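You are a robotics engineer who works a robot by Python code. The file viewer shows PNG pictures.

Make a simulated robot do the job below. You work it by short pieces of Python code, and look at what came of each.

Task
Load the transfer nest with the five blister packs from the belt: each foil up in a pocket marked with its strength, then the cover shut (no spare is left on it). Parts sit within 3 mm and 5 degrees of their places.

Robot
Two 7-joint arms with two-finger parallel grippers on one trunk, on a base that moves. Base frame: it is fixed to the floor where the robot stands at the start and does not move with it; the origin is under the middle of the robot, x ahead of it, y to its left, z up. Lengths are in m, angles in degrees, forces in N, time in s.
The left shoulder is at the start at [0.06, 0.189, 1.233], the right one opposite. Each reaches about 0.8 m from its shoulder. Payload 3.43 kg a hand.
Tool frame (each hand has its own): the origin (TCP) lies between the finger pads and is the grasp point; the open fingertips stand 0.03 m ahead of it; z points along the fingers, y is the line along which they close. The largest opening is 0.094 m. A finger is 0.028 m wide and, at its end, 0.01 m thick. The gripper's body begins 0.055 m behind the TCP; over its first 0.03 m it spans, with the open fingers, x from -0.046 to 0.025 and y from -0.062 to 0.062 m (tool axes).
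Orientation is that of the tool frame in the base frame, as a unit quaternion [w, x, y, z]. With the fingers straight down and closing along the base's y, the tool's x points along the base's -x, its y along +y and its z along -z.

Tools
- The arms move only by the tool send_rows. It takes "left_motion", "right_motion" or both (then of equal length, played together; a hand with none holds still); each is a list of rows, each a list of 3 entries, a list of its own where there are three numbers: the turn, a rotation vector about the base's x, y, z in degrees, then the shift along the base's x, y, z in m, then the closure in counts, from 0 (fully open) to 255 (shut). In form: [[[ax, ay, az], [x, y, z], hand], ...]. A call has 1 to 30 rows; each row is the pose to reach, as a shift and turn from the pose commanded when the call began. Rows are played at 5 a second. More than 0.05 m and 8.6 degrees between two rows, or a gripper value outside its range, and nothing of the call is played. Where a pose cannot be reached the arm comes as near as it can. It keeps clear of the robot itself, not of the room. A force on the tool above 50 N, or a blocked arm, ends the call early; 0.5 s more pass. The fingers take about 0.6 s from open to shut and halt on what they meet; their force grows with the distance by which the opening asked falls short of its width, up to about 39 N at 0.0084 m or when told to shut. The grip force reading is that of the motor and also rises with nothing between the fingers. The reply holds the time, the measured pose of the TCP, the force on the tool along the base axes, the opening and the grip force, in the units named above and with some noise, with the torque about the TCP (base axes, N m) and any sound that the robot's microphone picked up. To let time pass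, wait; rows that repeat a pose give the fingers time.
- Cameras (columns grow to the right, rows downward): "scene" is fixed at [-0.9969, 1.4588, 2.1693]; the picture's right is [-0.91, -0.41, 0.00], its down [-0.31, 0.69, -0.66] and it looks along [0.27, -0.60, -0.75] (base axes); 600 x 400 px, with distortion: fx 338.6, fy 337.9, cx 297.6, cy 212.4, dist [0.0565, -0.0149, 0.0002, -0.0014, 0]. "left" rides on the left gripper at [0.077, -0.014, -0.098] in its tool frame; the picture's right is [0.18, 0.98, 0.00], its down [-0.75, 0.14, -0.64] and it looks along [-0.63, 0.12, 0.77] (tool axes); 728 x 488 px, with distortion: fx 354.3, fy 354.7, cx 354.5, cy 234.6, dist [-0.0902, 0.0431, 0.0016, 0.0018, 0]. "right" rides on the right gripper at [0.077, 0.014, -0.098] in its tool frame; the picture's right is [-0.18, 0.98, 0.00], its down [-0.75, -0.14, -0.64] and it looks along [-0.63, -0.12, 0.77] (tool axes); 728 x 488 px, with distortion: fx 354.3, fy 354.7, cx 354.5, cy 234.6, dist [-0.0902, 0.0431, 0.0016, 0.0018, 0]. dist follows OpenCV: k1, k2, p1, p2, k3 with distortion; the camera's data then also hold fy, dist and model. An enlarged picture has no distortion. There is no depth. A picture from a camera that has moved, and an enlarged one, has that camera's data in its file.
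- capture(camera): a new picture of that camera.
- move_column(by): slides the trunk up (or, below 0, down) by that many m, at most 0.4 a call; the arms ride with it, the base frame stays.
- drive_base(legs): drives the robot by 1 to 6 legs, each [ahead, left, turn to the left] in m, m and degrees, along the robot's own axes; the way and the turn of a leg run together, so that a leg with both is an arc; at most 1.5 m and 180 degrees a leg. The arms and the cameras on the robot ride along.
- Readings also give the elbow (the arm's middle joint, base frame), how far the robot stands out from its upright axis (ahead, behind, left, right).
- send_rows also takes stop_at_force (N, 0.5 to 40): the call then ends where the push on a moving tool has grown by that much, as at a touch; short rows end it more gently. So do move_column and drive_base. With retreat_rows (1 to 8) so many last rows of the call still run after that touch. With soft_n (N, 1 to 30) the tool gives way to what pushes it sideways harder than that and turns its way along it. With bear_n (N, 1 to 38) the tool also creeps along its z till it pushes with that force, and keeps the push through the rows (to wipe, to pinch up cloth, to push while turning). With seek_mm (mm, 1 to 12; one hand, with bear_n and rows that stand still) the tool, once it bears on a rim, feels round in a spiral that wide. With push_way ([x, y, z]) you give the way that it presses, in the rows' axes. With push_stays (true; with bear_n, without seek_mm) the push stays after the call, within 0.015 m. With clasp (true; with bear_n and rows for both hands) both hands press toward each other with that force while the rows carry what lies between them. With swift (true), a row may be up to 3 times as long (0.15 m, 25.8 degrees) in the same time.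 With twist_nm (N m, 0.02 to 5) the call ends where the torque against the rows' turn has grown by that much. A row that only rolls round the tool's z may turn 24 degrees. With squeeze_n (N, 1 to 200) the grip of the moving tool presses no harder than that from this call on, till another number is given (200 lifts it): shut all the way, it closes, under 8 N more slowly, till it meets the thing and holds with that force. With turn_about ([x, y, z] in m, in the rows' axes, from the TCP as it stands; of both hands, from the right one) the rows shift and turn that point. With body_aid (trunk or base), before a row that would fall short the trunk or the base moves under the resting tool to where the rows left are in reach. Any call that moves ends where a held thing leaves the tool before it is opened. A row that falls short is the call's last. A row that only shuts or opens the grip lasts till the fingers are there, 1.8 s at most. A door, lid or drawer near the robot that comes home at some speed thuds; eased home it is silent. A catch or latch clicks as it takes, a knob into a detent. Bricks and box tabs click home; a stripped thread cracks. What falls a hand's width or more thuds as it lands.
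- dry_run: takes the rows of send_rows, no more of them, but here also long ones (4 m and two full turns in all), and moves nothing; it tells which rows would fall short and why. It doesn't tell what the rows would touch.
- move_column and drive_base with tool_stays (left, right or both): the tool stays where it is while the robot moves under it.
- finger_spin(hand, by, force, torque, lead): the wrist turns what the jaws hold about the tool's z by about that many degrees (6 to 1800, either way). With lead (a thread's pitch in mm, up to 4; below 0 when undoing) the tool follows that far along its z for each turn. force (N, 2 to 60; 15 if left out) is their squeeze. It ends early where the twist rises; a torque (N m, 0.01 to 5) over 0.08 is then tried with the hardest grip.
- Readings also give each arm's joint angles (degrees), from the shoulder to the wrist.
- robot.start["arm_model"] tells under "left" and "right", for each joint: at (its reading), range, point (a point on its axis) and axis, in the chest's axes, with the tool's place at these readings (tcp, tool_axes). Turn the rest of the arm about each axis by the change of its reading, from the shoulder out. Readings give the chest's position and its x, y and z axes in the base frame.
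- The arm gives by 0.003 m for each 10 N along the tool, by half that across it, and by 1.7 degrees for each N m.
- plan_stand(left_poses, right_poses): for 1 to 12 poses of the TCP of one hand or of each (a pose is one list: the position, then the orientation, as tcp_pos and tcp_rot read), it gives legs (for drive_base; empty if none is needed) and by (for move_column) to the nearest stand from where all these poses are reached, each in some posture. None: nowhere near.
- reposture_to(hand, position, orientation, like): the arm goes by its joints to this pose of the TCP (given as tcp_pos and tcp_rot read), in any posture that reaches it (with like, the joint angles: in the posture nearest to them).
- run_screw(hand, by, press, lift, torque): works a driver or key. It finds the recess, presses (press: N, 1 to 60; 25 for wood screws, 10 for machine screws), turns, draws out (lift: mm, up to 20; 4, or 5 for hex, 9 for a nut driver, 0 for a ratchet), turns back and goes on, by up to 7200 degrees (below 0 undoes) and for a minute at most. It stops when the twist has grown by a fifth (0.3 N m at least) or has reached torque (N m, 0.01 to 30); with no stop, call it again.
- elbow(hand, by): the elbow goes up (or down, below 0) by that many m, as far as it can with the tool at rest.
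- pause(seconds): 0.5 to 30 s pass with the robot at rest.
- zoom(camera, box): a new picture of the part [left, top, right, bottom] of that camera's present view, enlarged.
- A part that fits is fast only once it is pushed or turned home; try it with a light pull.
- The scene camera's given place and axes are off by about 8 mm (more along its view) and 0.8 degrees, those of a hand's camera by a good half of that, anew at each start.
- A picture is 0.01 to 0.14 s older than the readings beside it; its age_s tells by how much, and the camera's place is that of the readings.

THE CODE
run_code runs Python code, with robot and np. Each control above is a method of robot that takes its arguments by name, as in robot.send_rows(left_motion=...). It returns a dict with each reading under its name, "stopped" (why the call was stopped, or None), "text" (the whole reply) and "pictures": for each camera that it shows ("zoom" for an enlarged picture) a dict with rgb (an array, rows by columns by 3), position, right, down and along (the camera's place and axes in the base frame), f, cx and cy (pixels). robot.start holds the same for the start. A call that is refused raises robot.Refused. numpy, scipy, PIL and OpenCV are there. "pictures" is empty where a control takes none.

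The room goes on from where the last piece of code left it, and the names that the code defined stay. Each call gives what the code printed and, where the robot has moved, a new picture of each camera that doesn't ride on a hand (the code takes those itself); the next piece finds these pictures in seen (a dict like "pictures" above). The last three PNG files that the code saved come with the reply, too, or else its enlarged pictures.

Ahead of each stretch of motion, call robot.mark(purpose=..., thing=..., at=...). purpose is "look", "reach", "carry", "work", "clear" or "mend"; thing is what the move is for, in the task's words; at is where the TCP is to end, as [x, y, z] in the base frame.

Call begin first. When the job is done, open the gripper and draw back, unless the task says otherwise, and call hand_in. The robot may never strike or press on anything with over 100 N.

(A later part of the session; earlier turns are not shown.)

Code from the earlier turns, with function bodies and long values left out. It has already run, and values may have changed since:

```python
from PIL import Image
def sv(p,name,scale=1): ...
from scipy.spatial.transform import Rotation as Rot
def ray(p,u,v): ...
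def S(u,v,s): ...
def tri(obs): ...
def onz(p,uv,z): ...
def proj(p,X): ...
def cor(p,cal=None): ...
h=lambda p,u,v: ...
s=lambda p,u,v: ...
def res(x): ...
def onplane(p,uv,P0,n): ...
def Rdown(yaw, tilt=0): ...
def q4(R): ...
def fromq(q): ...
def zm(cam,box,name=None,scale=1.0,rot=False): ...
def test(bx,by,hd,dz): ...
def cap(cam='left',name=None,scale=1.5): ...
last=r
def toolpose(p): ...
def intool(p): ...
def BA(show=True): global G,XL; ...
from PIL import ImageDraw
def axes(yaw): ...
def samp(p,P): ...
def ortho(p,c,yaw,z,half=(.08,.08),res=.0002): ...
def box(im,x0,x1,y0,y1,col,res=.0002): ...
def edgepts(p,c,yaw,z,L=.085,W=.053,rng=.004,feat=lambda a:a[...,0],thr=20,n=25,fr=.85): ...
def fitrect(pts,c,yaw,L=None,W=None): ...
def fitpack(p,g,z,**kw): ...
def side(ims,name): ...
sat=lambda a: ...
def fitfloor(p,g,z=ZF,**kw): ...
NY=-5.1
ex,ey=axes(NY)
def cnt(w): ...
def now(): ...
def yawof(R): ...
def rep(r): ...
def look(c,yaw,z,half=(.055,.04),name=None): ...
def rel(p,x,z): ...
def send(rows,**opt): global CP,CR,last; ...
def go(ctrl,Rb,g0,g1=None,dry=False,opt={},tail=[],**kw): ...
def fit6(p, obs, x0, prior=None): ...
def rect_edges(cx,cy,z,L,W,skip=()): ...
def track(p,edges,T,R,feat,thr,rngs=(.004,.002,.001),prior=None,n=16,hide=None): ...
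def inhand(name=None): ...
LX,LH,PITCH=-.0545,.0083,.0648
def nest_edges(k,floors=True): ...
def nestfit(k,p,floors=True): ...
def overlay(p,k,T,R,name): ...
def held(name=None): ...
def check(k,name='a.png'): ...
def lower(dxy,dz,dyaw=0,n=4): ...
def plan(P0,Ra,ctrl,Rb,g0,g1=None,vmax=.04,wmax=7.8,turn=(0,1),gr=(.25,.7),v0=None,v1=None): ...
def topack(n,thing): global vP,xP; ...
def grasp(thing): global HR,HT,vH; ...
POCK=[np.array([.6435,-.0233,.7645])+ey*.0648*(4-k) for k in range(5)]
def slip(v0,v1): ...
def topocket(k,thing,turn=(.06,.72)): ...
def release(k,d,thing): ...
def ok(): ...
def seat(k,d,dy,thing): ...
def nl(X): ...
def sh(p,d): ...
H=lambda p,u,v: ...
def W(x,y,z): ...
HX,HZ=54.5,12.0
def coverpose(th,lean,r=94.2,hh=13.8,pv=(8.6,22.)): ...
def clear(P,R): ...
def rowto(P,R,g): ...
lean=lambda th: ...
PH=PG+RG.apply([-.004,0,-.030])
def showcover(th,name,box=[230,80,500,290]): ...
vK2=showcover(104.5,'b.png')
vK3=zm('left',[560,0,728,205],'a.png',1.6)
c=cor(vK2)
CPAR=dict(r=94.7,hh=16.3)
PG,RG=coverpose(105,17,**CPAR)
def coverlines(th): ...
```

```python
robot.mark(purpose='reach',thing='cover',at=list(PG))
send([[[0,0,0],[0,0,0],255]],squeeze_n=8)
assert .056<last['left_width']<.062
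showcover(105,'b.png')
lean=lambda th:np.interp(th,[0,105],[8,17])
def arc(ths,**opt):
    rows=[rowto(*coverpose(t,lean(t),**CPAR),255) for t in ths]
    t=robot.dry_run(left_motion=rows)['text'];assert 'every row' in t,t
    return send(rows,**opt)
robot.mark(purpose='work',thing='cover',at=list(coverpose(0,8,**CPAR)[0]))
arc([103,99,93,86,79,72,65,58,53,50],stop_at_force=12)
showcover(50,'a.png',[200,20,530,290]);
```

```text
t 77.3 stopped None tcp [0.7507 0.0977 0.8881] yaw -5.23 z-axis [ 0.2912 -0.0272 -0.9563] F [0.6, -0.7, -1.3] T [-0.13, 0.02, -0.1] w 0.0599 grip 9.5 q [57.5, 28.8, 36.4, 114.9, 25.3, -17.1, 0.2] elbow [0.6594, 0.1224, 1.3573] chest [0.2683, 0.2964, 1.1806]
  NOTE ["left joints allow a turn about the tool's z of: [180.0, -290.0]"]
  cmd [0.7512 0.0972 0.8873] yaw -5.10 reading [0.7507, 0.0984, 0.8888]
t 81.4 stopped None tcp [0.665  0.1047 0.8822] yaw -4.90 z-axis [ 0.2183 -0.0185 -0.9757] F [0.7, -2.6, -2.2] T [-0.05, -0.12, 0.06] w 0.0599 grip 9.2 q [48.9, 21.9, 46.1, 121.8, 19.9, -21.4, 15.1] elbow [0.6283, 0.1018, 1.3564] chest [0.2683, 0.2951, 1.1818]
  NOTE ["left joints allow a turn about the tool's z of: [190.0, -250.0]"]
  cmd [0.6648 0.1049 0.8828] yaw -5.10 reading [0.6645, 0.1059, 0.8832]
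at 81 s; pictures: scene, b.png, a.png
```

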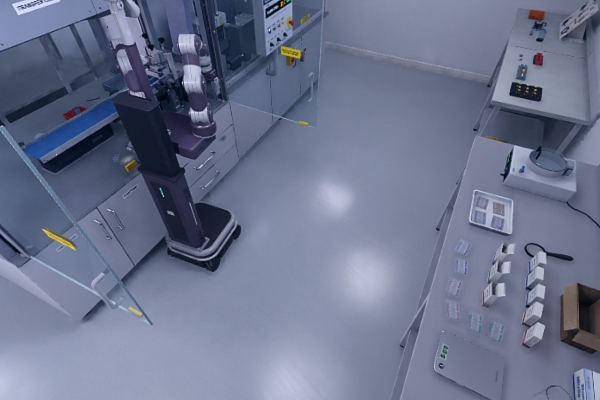

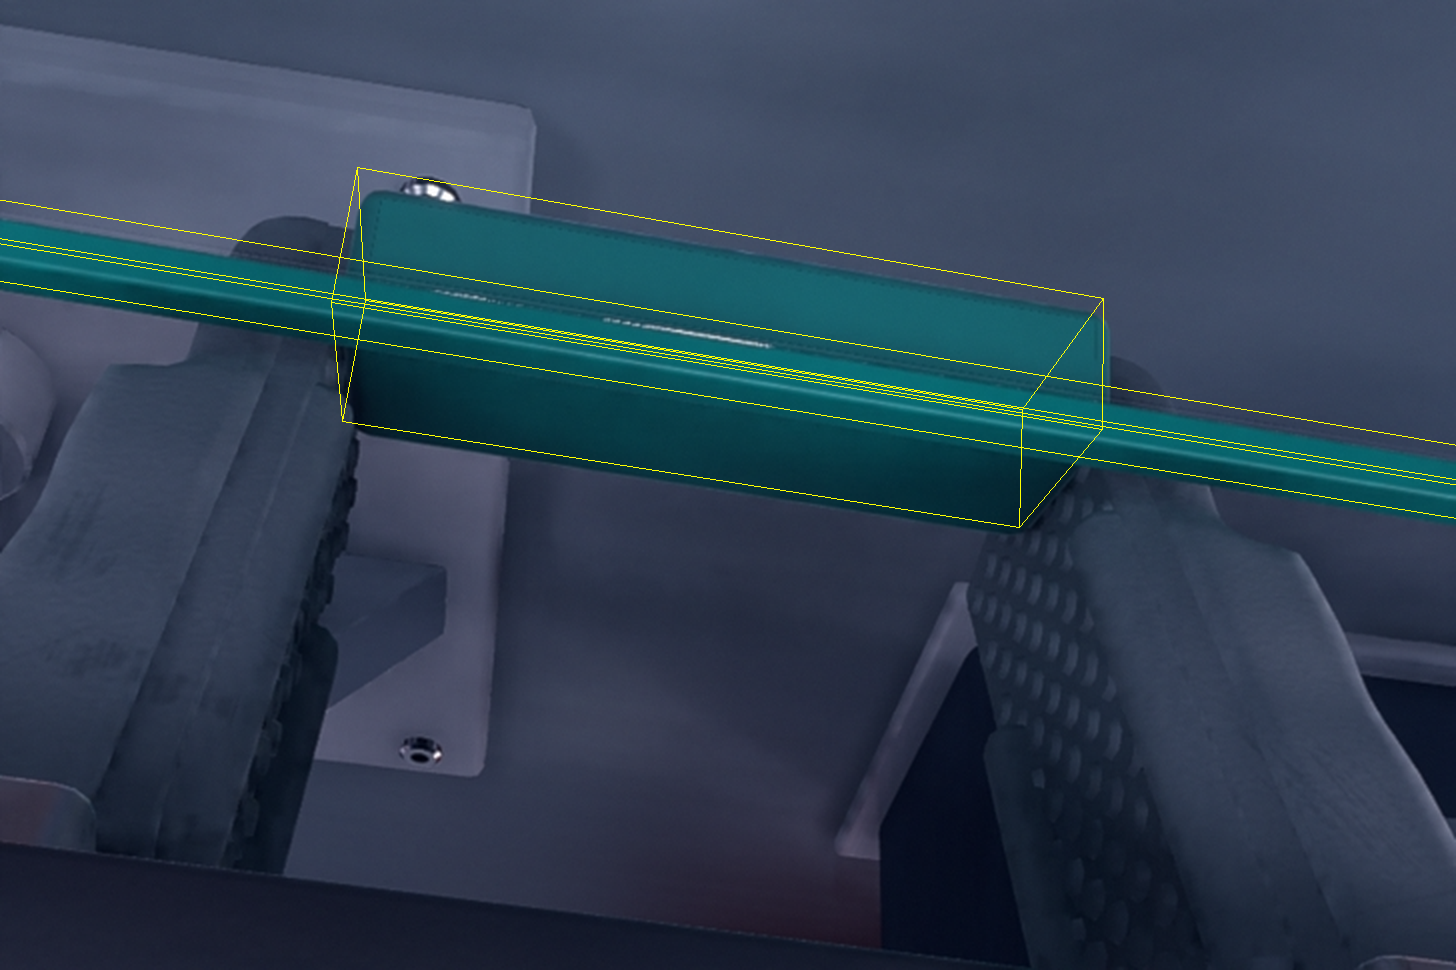

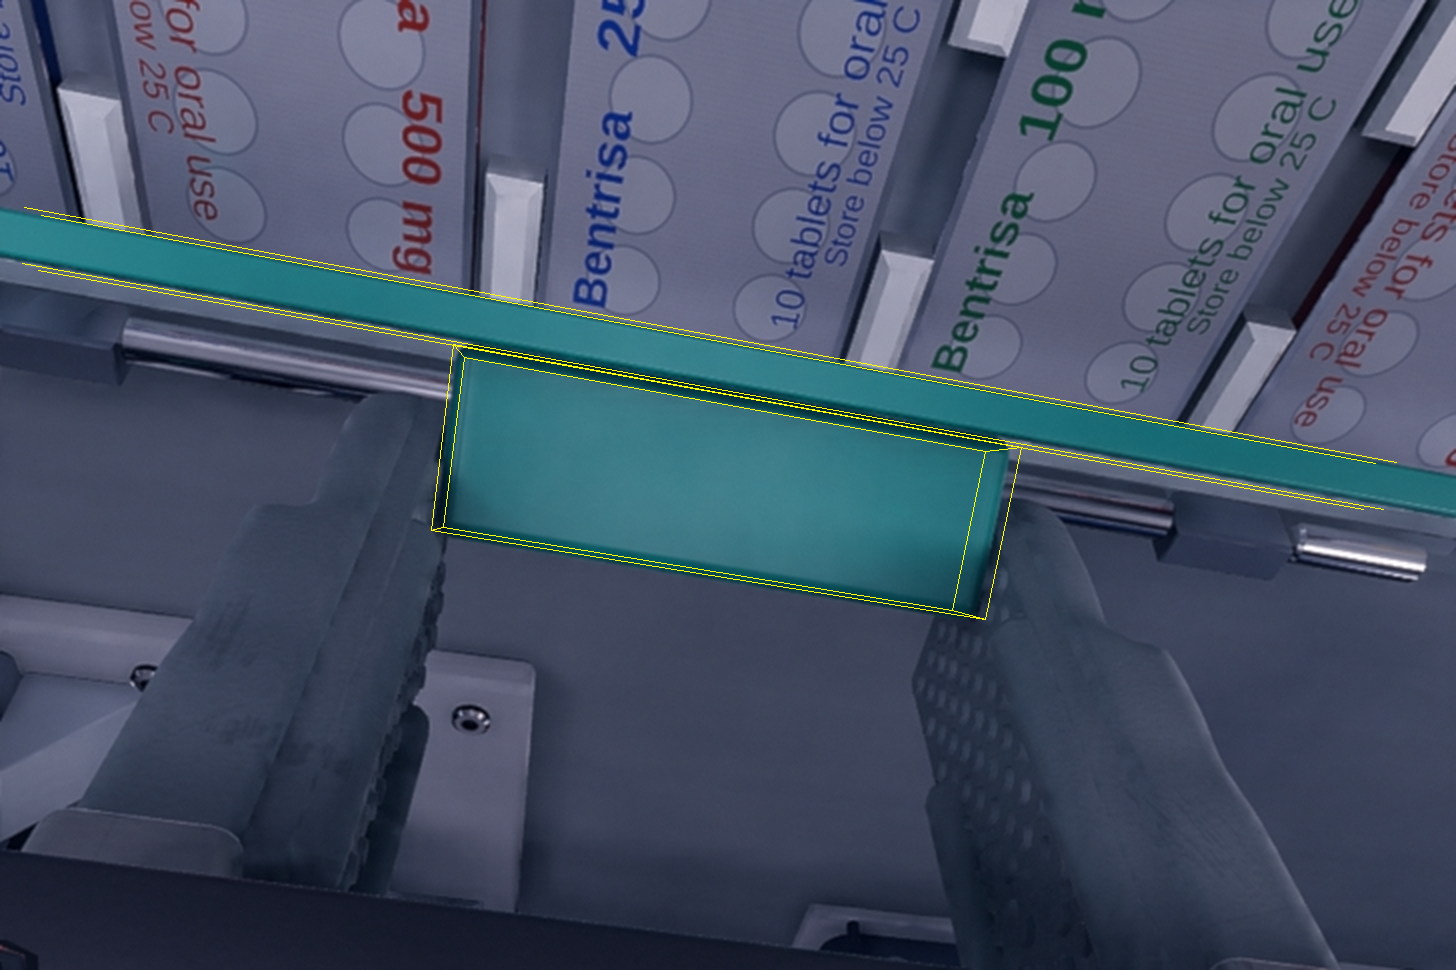

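```python
robot.mark(purpose='work',thing='cover',at=list(coverpose(0,8,**CPAR)[0]))
arc([47,41,34,27,20,14,10,7,5,3.5,2.2,1,0,-1],stop_at_force=8)
showcover(0,'a.png',[200,20,530,290]);vF=cap('left','b.png')
```

```text
t 84.2 stopped stopped in row 6 (left hand): the force on the tool changed by as much as was asked; the commanded pose now lies on the row's line, as far along as the tool got tcp [0.6308 0.1078 0.8465] yaw -5.27 z-axis [ 0.1724 -0.019  -0.9848] F [3.0, 1.4, -2.6] T [0.14, -0.12, 0.03] w 0.0599 grip 9.7 q [44.8, 25.9, 52.9, 117.8, 14.4, -25.3, 24.7] elbow [0.6272, 0.0837, 1.3248] chest [0.2706, 0.296, 1.1813]
  NOTE ["left joints allow a turn about the tool's z of: [200.0, -200.0]", "stopped in row 6 (left hand): the force on the tool changed by as much as was asked; the commanded pose now lies on the row's line, as far along as the tool got"]
  cmd [0.6308 0.1078 0.8465] yaw -5.27 reading [0.6323, 0.109, 0.8496]
at 84 s; pictures: scene, a.png, b.png
```

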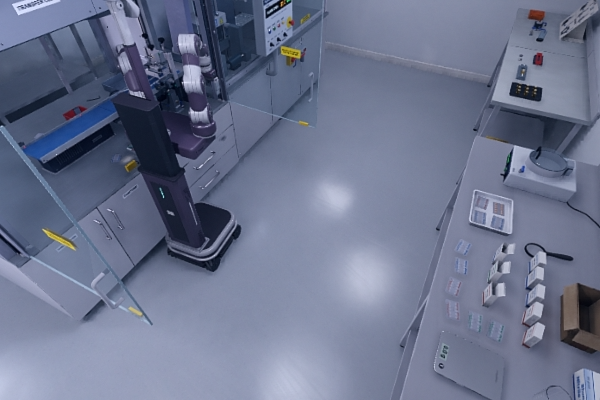

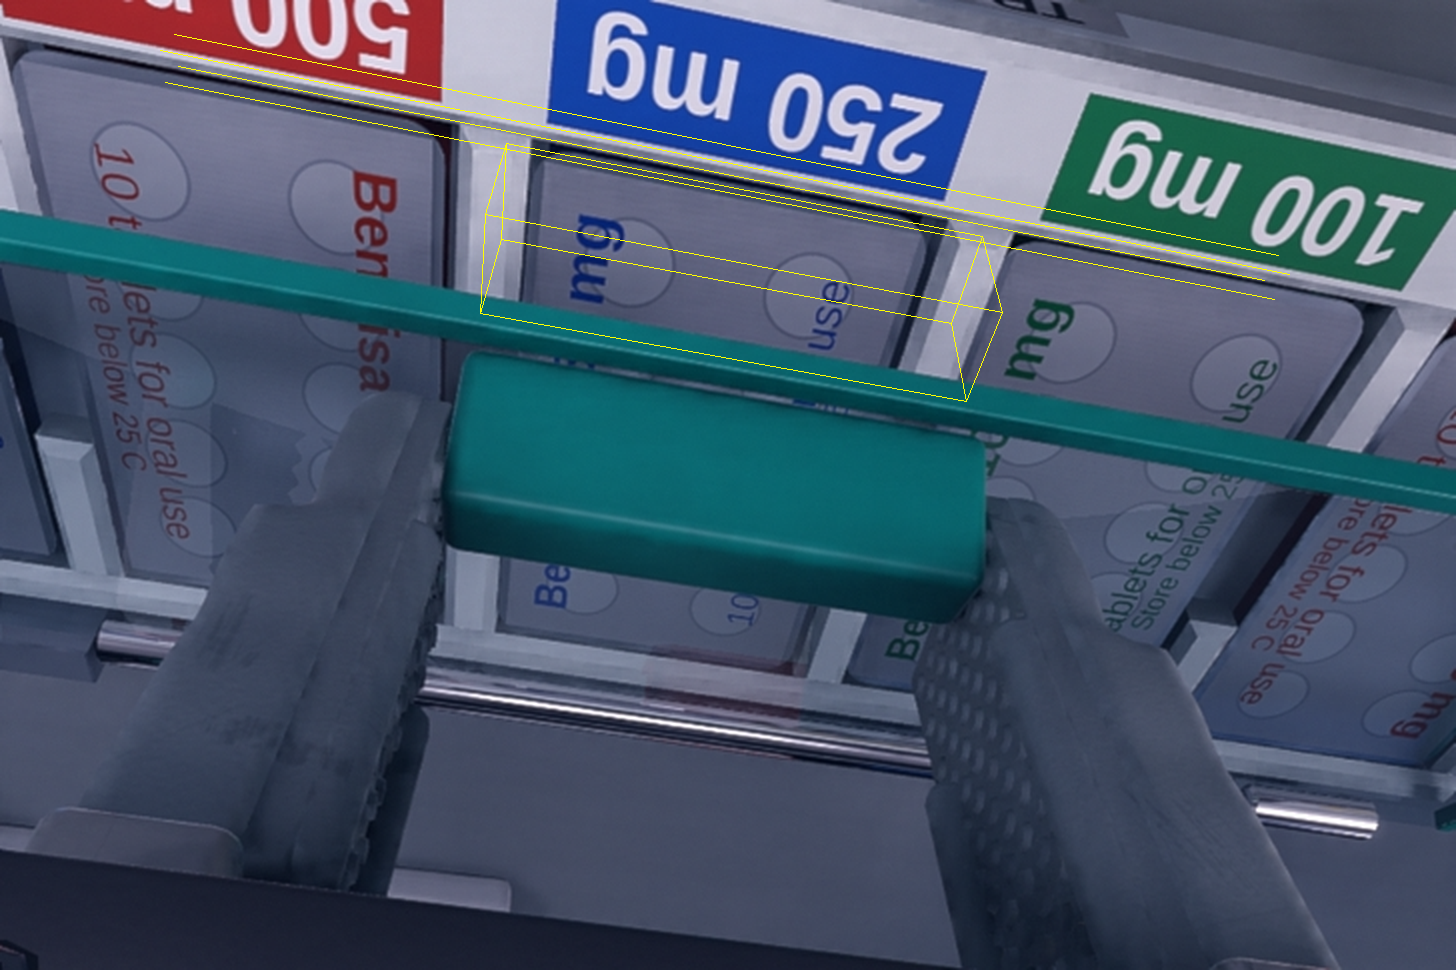

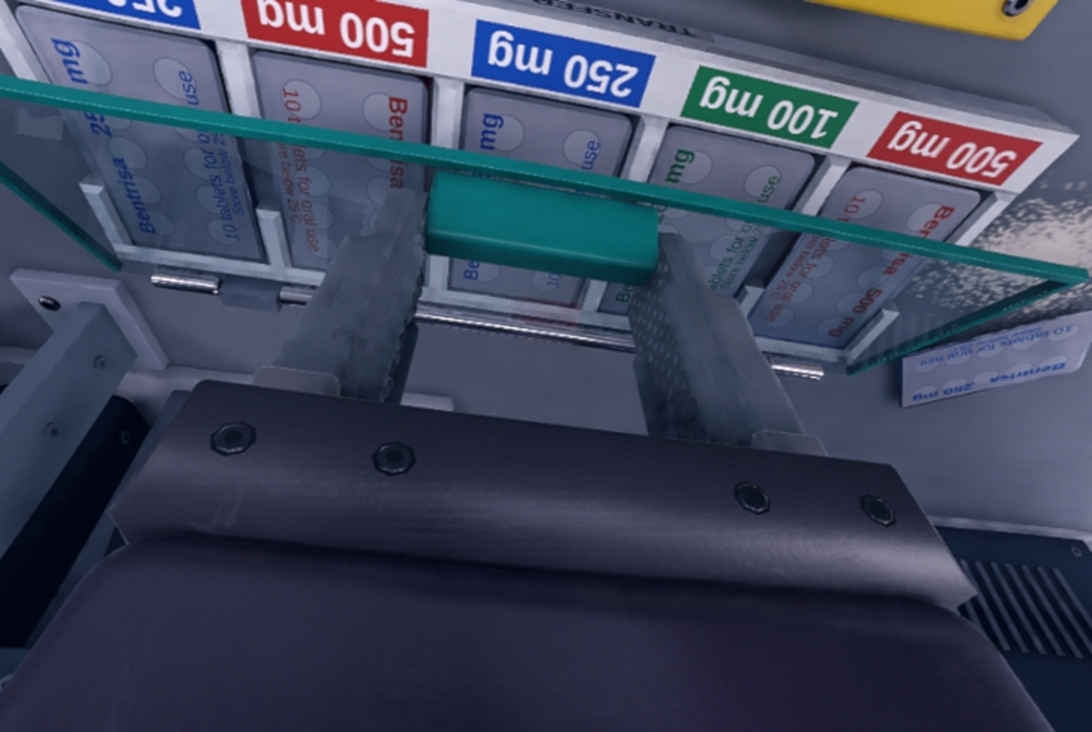

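```python
T,Rn,a,b=track(vF,nest_edges(2,False),POCK[2].copy(),Rot.from_euler('z',NY,degrees=True),sat,40,prior=.003,n=12);print('nest',nl(T),Rn.as_rotvec(degrees=True),a,b)
m=(np.array(last['left_tcp_pos'])+now()[0])/2
th=min(np.arange(14,27,.1),key=lambda t:np.linalg.norm(coverpose(t,lean(t),**CPAR)[0]-m));CP,CR=coverpose(th,lean(th),**CPAR);print(th,CP,m)
CPAR['r']=93.8
robot.mark(purpose='work',thing='cover',at=list(coverpose(0,8,**CPAR)[0]))
arc([17.5,15,12.3,9.7,7.3,5.3,3.7,2.3,1.1,0.1,-.8],stop_at_force=12,squeeze_n=5.5)
showcover(0,'a.png',[200,20,530,290]);vF=cap('left','b.png')
```

```text
nest [ 0.4 -0.3 -1.6] [-0.1166  0.0141 -5.0218] 167 190
20.49999999999998 [0.6314 0.1079 0.8481] [0.6315 0.1084 0.8481]
t 86.6 stopped None tcp [0.6229 0.1086 0.8156] yaw -5.14 z-axis [ 0.1411 -0.0113 -0.9899] F [0.9, -0.1, 3.5] T [0.04, -0.04, 0.01] w 0.06 grip 4.2 q [44.0, 32.1, 55.8, 111.8, 11.6, -26.5, 28.4] elbow [0.6383, 0.0713, 1.286] chest [0.2684, 0.2959, 1.181]
  NOTE ["left joints allow a turn about the tool's z of: [200.0, -170.0]", 'heard: click']
  cmd [0.6211 0.1088 0.8145] yaw -5.10 reading [0.6232, 0.1106, 0.8169]
at 87 s; pictures: scene, a.png, b.png
```

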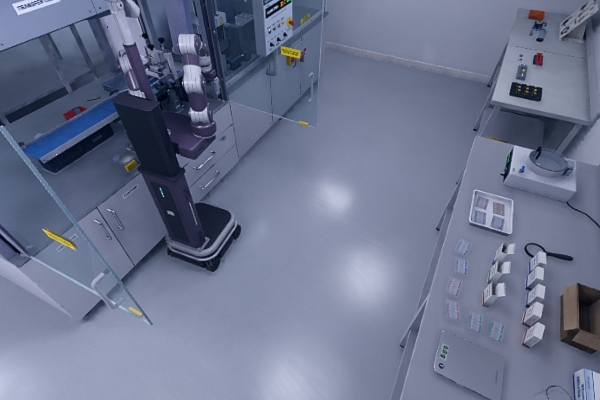

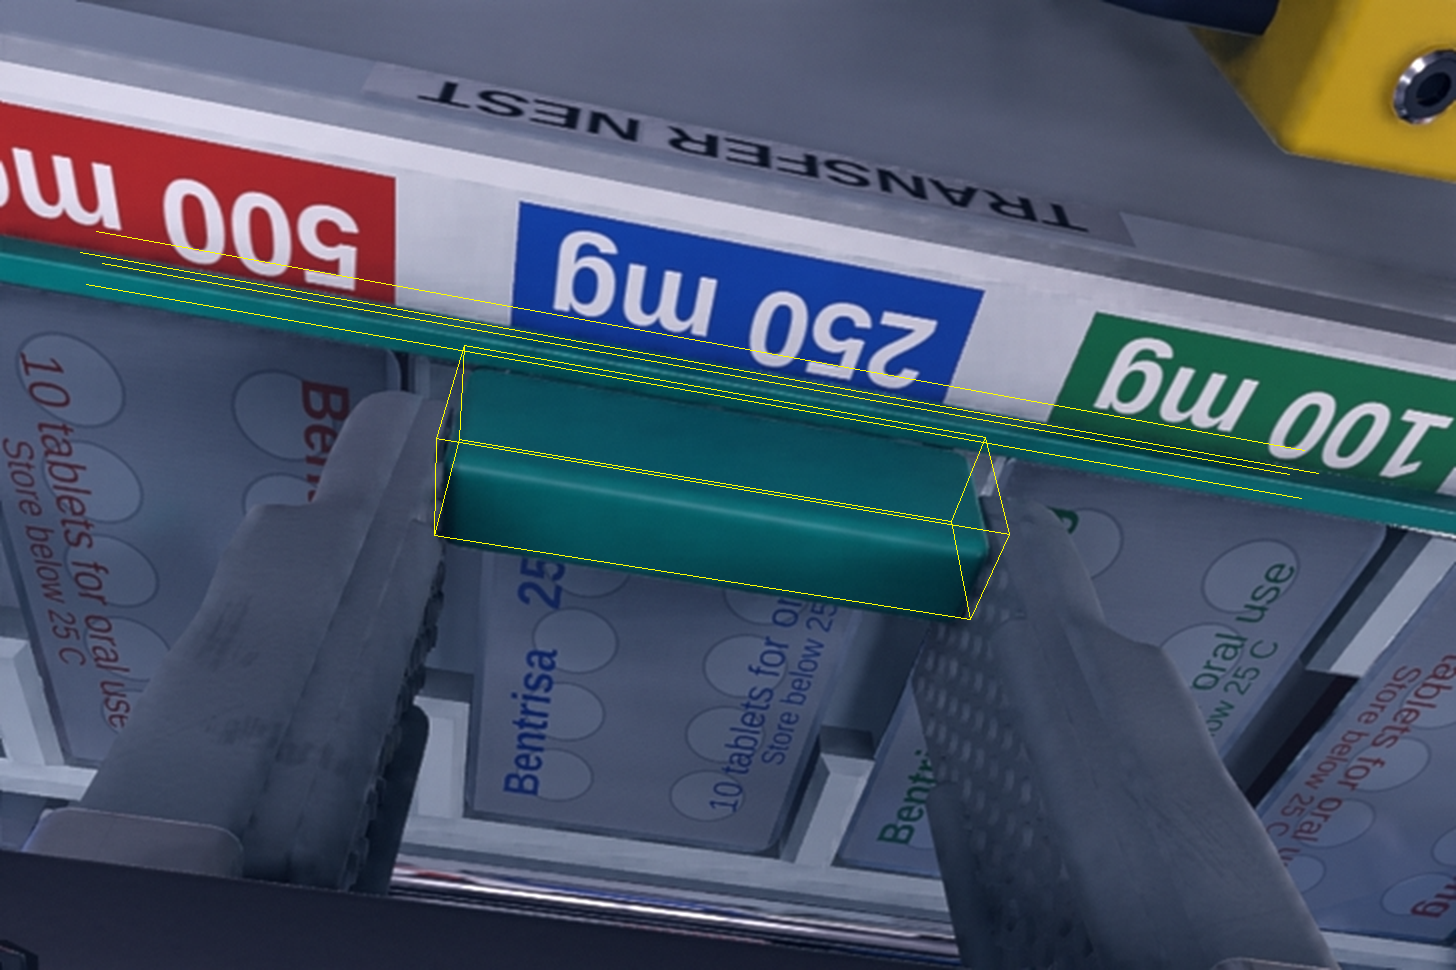

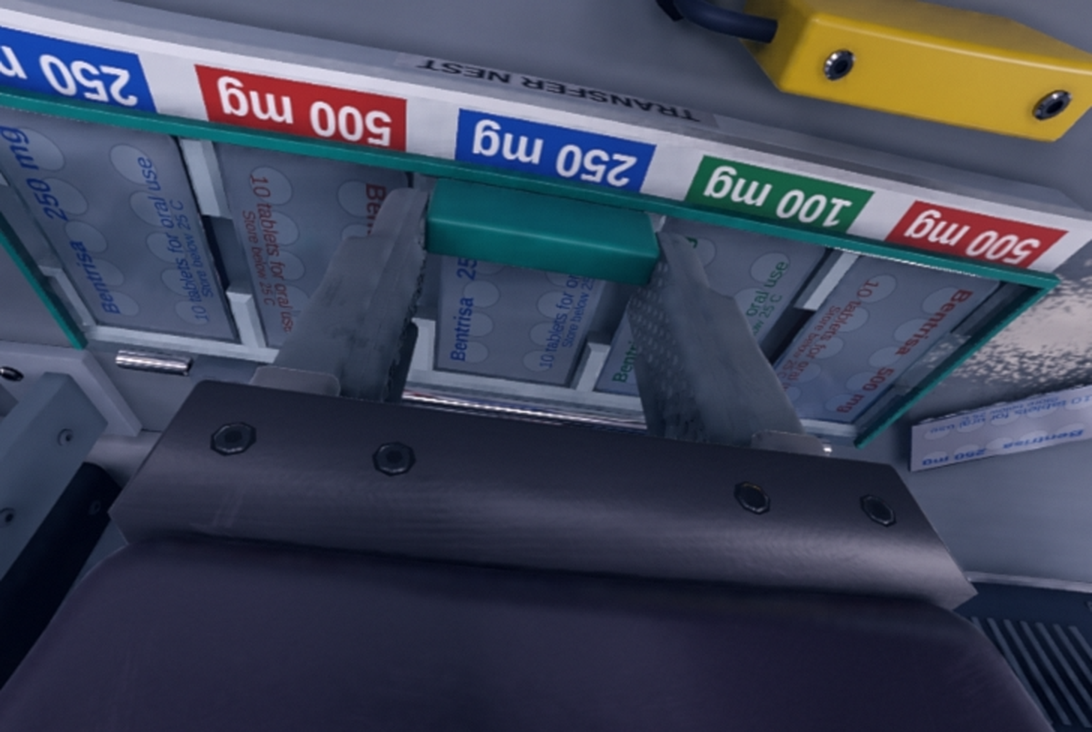

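```python
tgt=W(-22,-5,190)
robot.mark(purpose='clear',thing='cover',at=list(tgt))
rows=[[[0,0,0],[0,0,0],cnt(.072)]]+plan(CP,CR,[CP+[0,0,.05],tgt],Rdown(NY,-3),cnt(.072),0,gr=(.03,1),v0=.008,v1=.012)
t=robot.dry_run(left_motion=rows)['text'];assert 'every row' in t,t
send(rows,squeeze_n=200)
vZ=cap('left','a.png');vZ2=zm('left',[120,0,620,240],'b.png',1.6)
T,Rn,a,b=track(vZ2,[e for j in range(5) for e in rect_edges(LX,(2-j)*PITCH,LH,.0154,.0516,skip=(0,))],POCK[2].copy(),Rot.from_euler('z',NY,degrees=True),sat,40,prior=.003,n=12);print('nest',nl(T),Rn.as_rotvec(degrees=True),a,b)
vs=[zm('left',[130,0,390,190]),zm('left',[330,20,600,220])]
ims=[]
for v,off in zip(vs[::-1],(.0875,-.0875)):
    im=ortho(v,T+ey*off,Rn.as_rotvec(degrees=True)[2],T[2]+.006,half=(.08,.0875),res=.00022)
    for j in range(-2,3): box(im,-.0428,.0428,j*PITCH-off-.0268,j*PITCH-off+.0268,'yellow',.00022)
    ims.append(im)
side(ims,'c.png')
```

```text
t 89.4 stopped None tcp [0.6317 0.1024 0.9537] yaw -5.16 z-axis [-0.0512  0.0002 -0.9987] F [0.0, -0.3, 0.1] T [0.03, -0.05, 0.0] w 0.0942 grip 0.1 q [51.1, 3.2, 44.0, 123.1, 8.5, 12.2, 23.7] elbow [0.5776, 0.1531, 1.4211] chest [0.2683, 0.2966, 1.1803]
  NOTE ["left joints allow a turn about the tool's z of: [200.0, -190.0]"]
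  cmd [0.6327 0.1028 0.9545] yaw -5.10 reading [0.631, 0.1037, 0.9553]
nest [ 0.4 -0.2 -0.2] [ 0.0458 -0.0057 -5.1344] 143 174
at 89 s; pictures: scene, a.png, b.png, c.png
```

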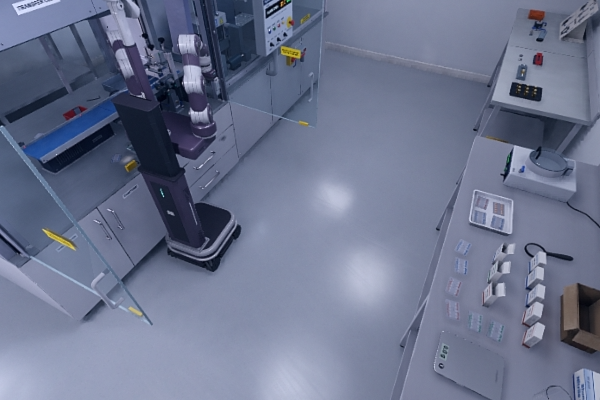

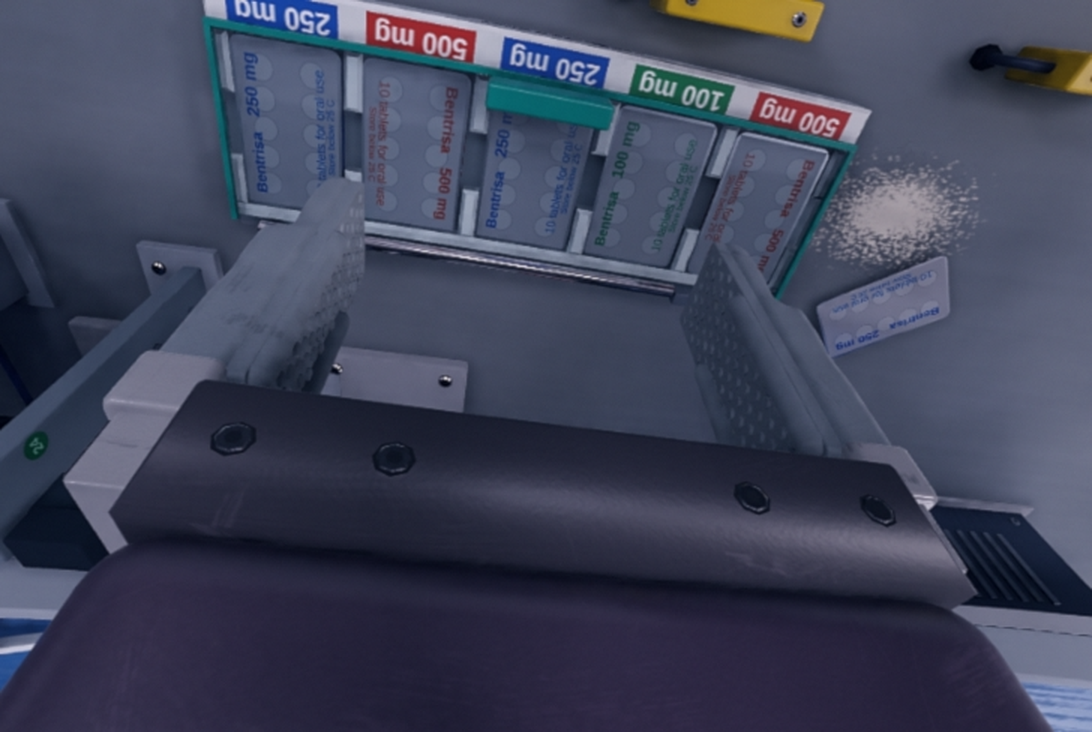

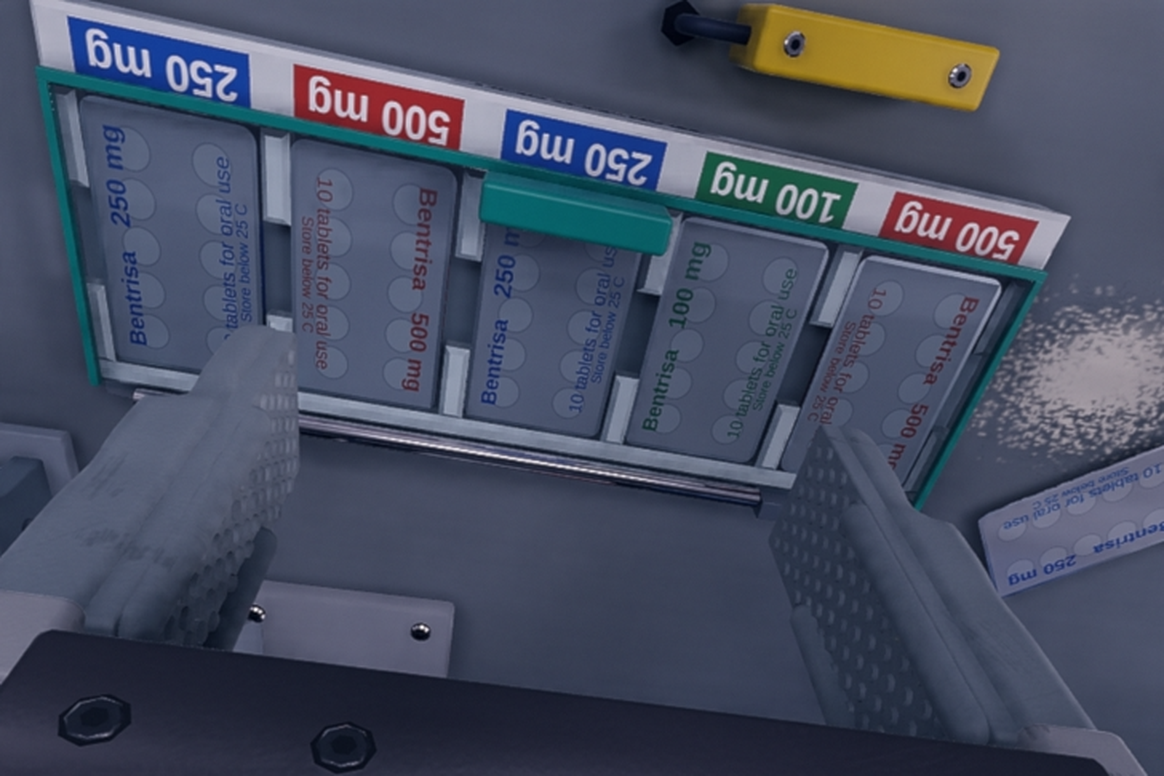

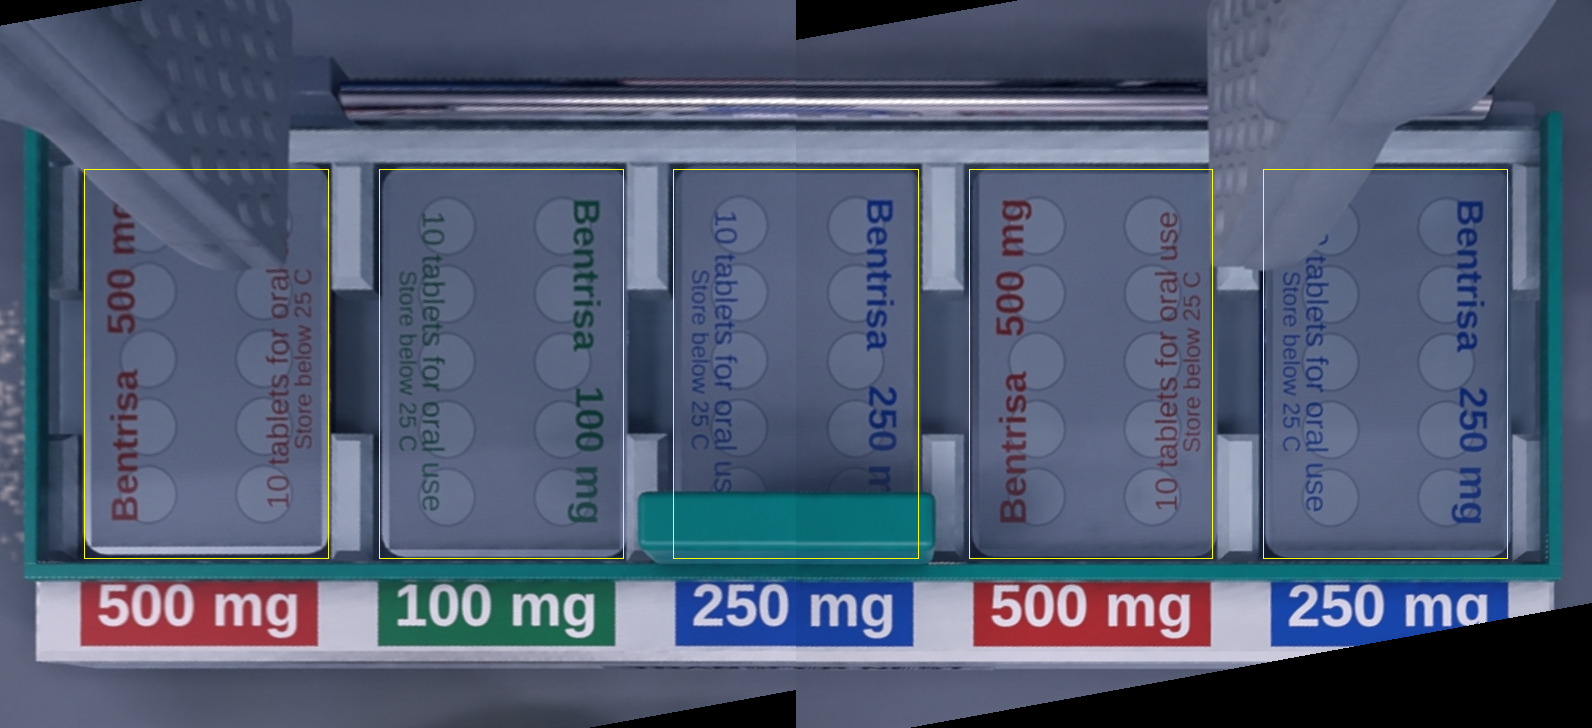

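Request:
hand_in()

```text
Handed in.
```

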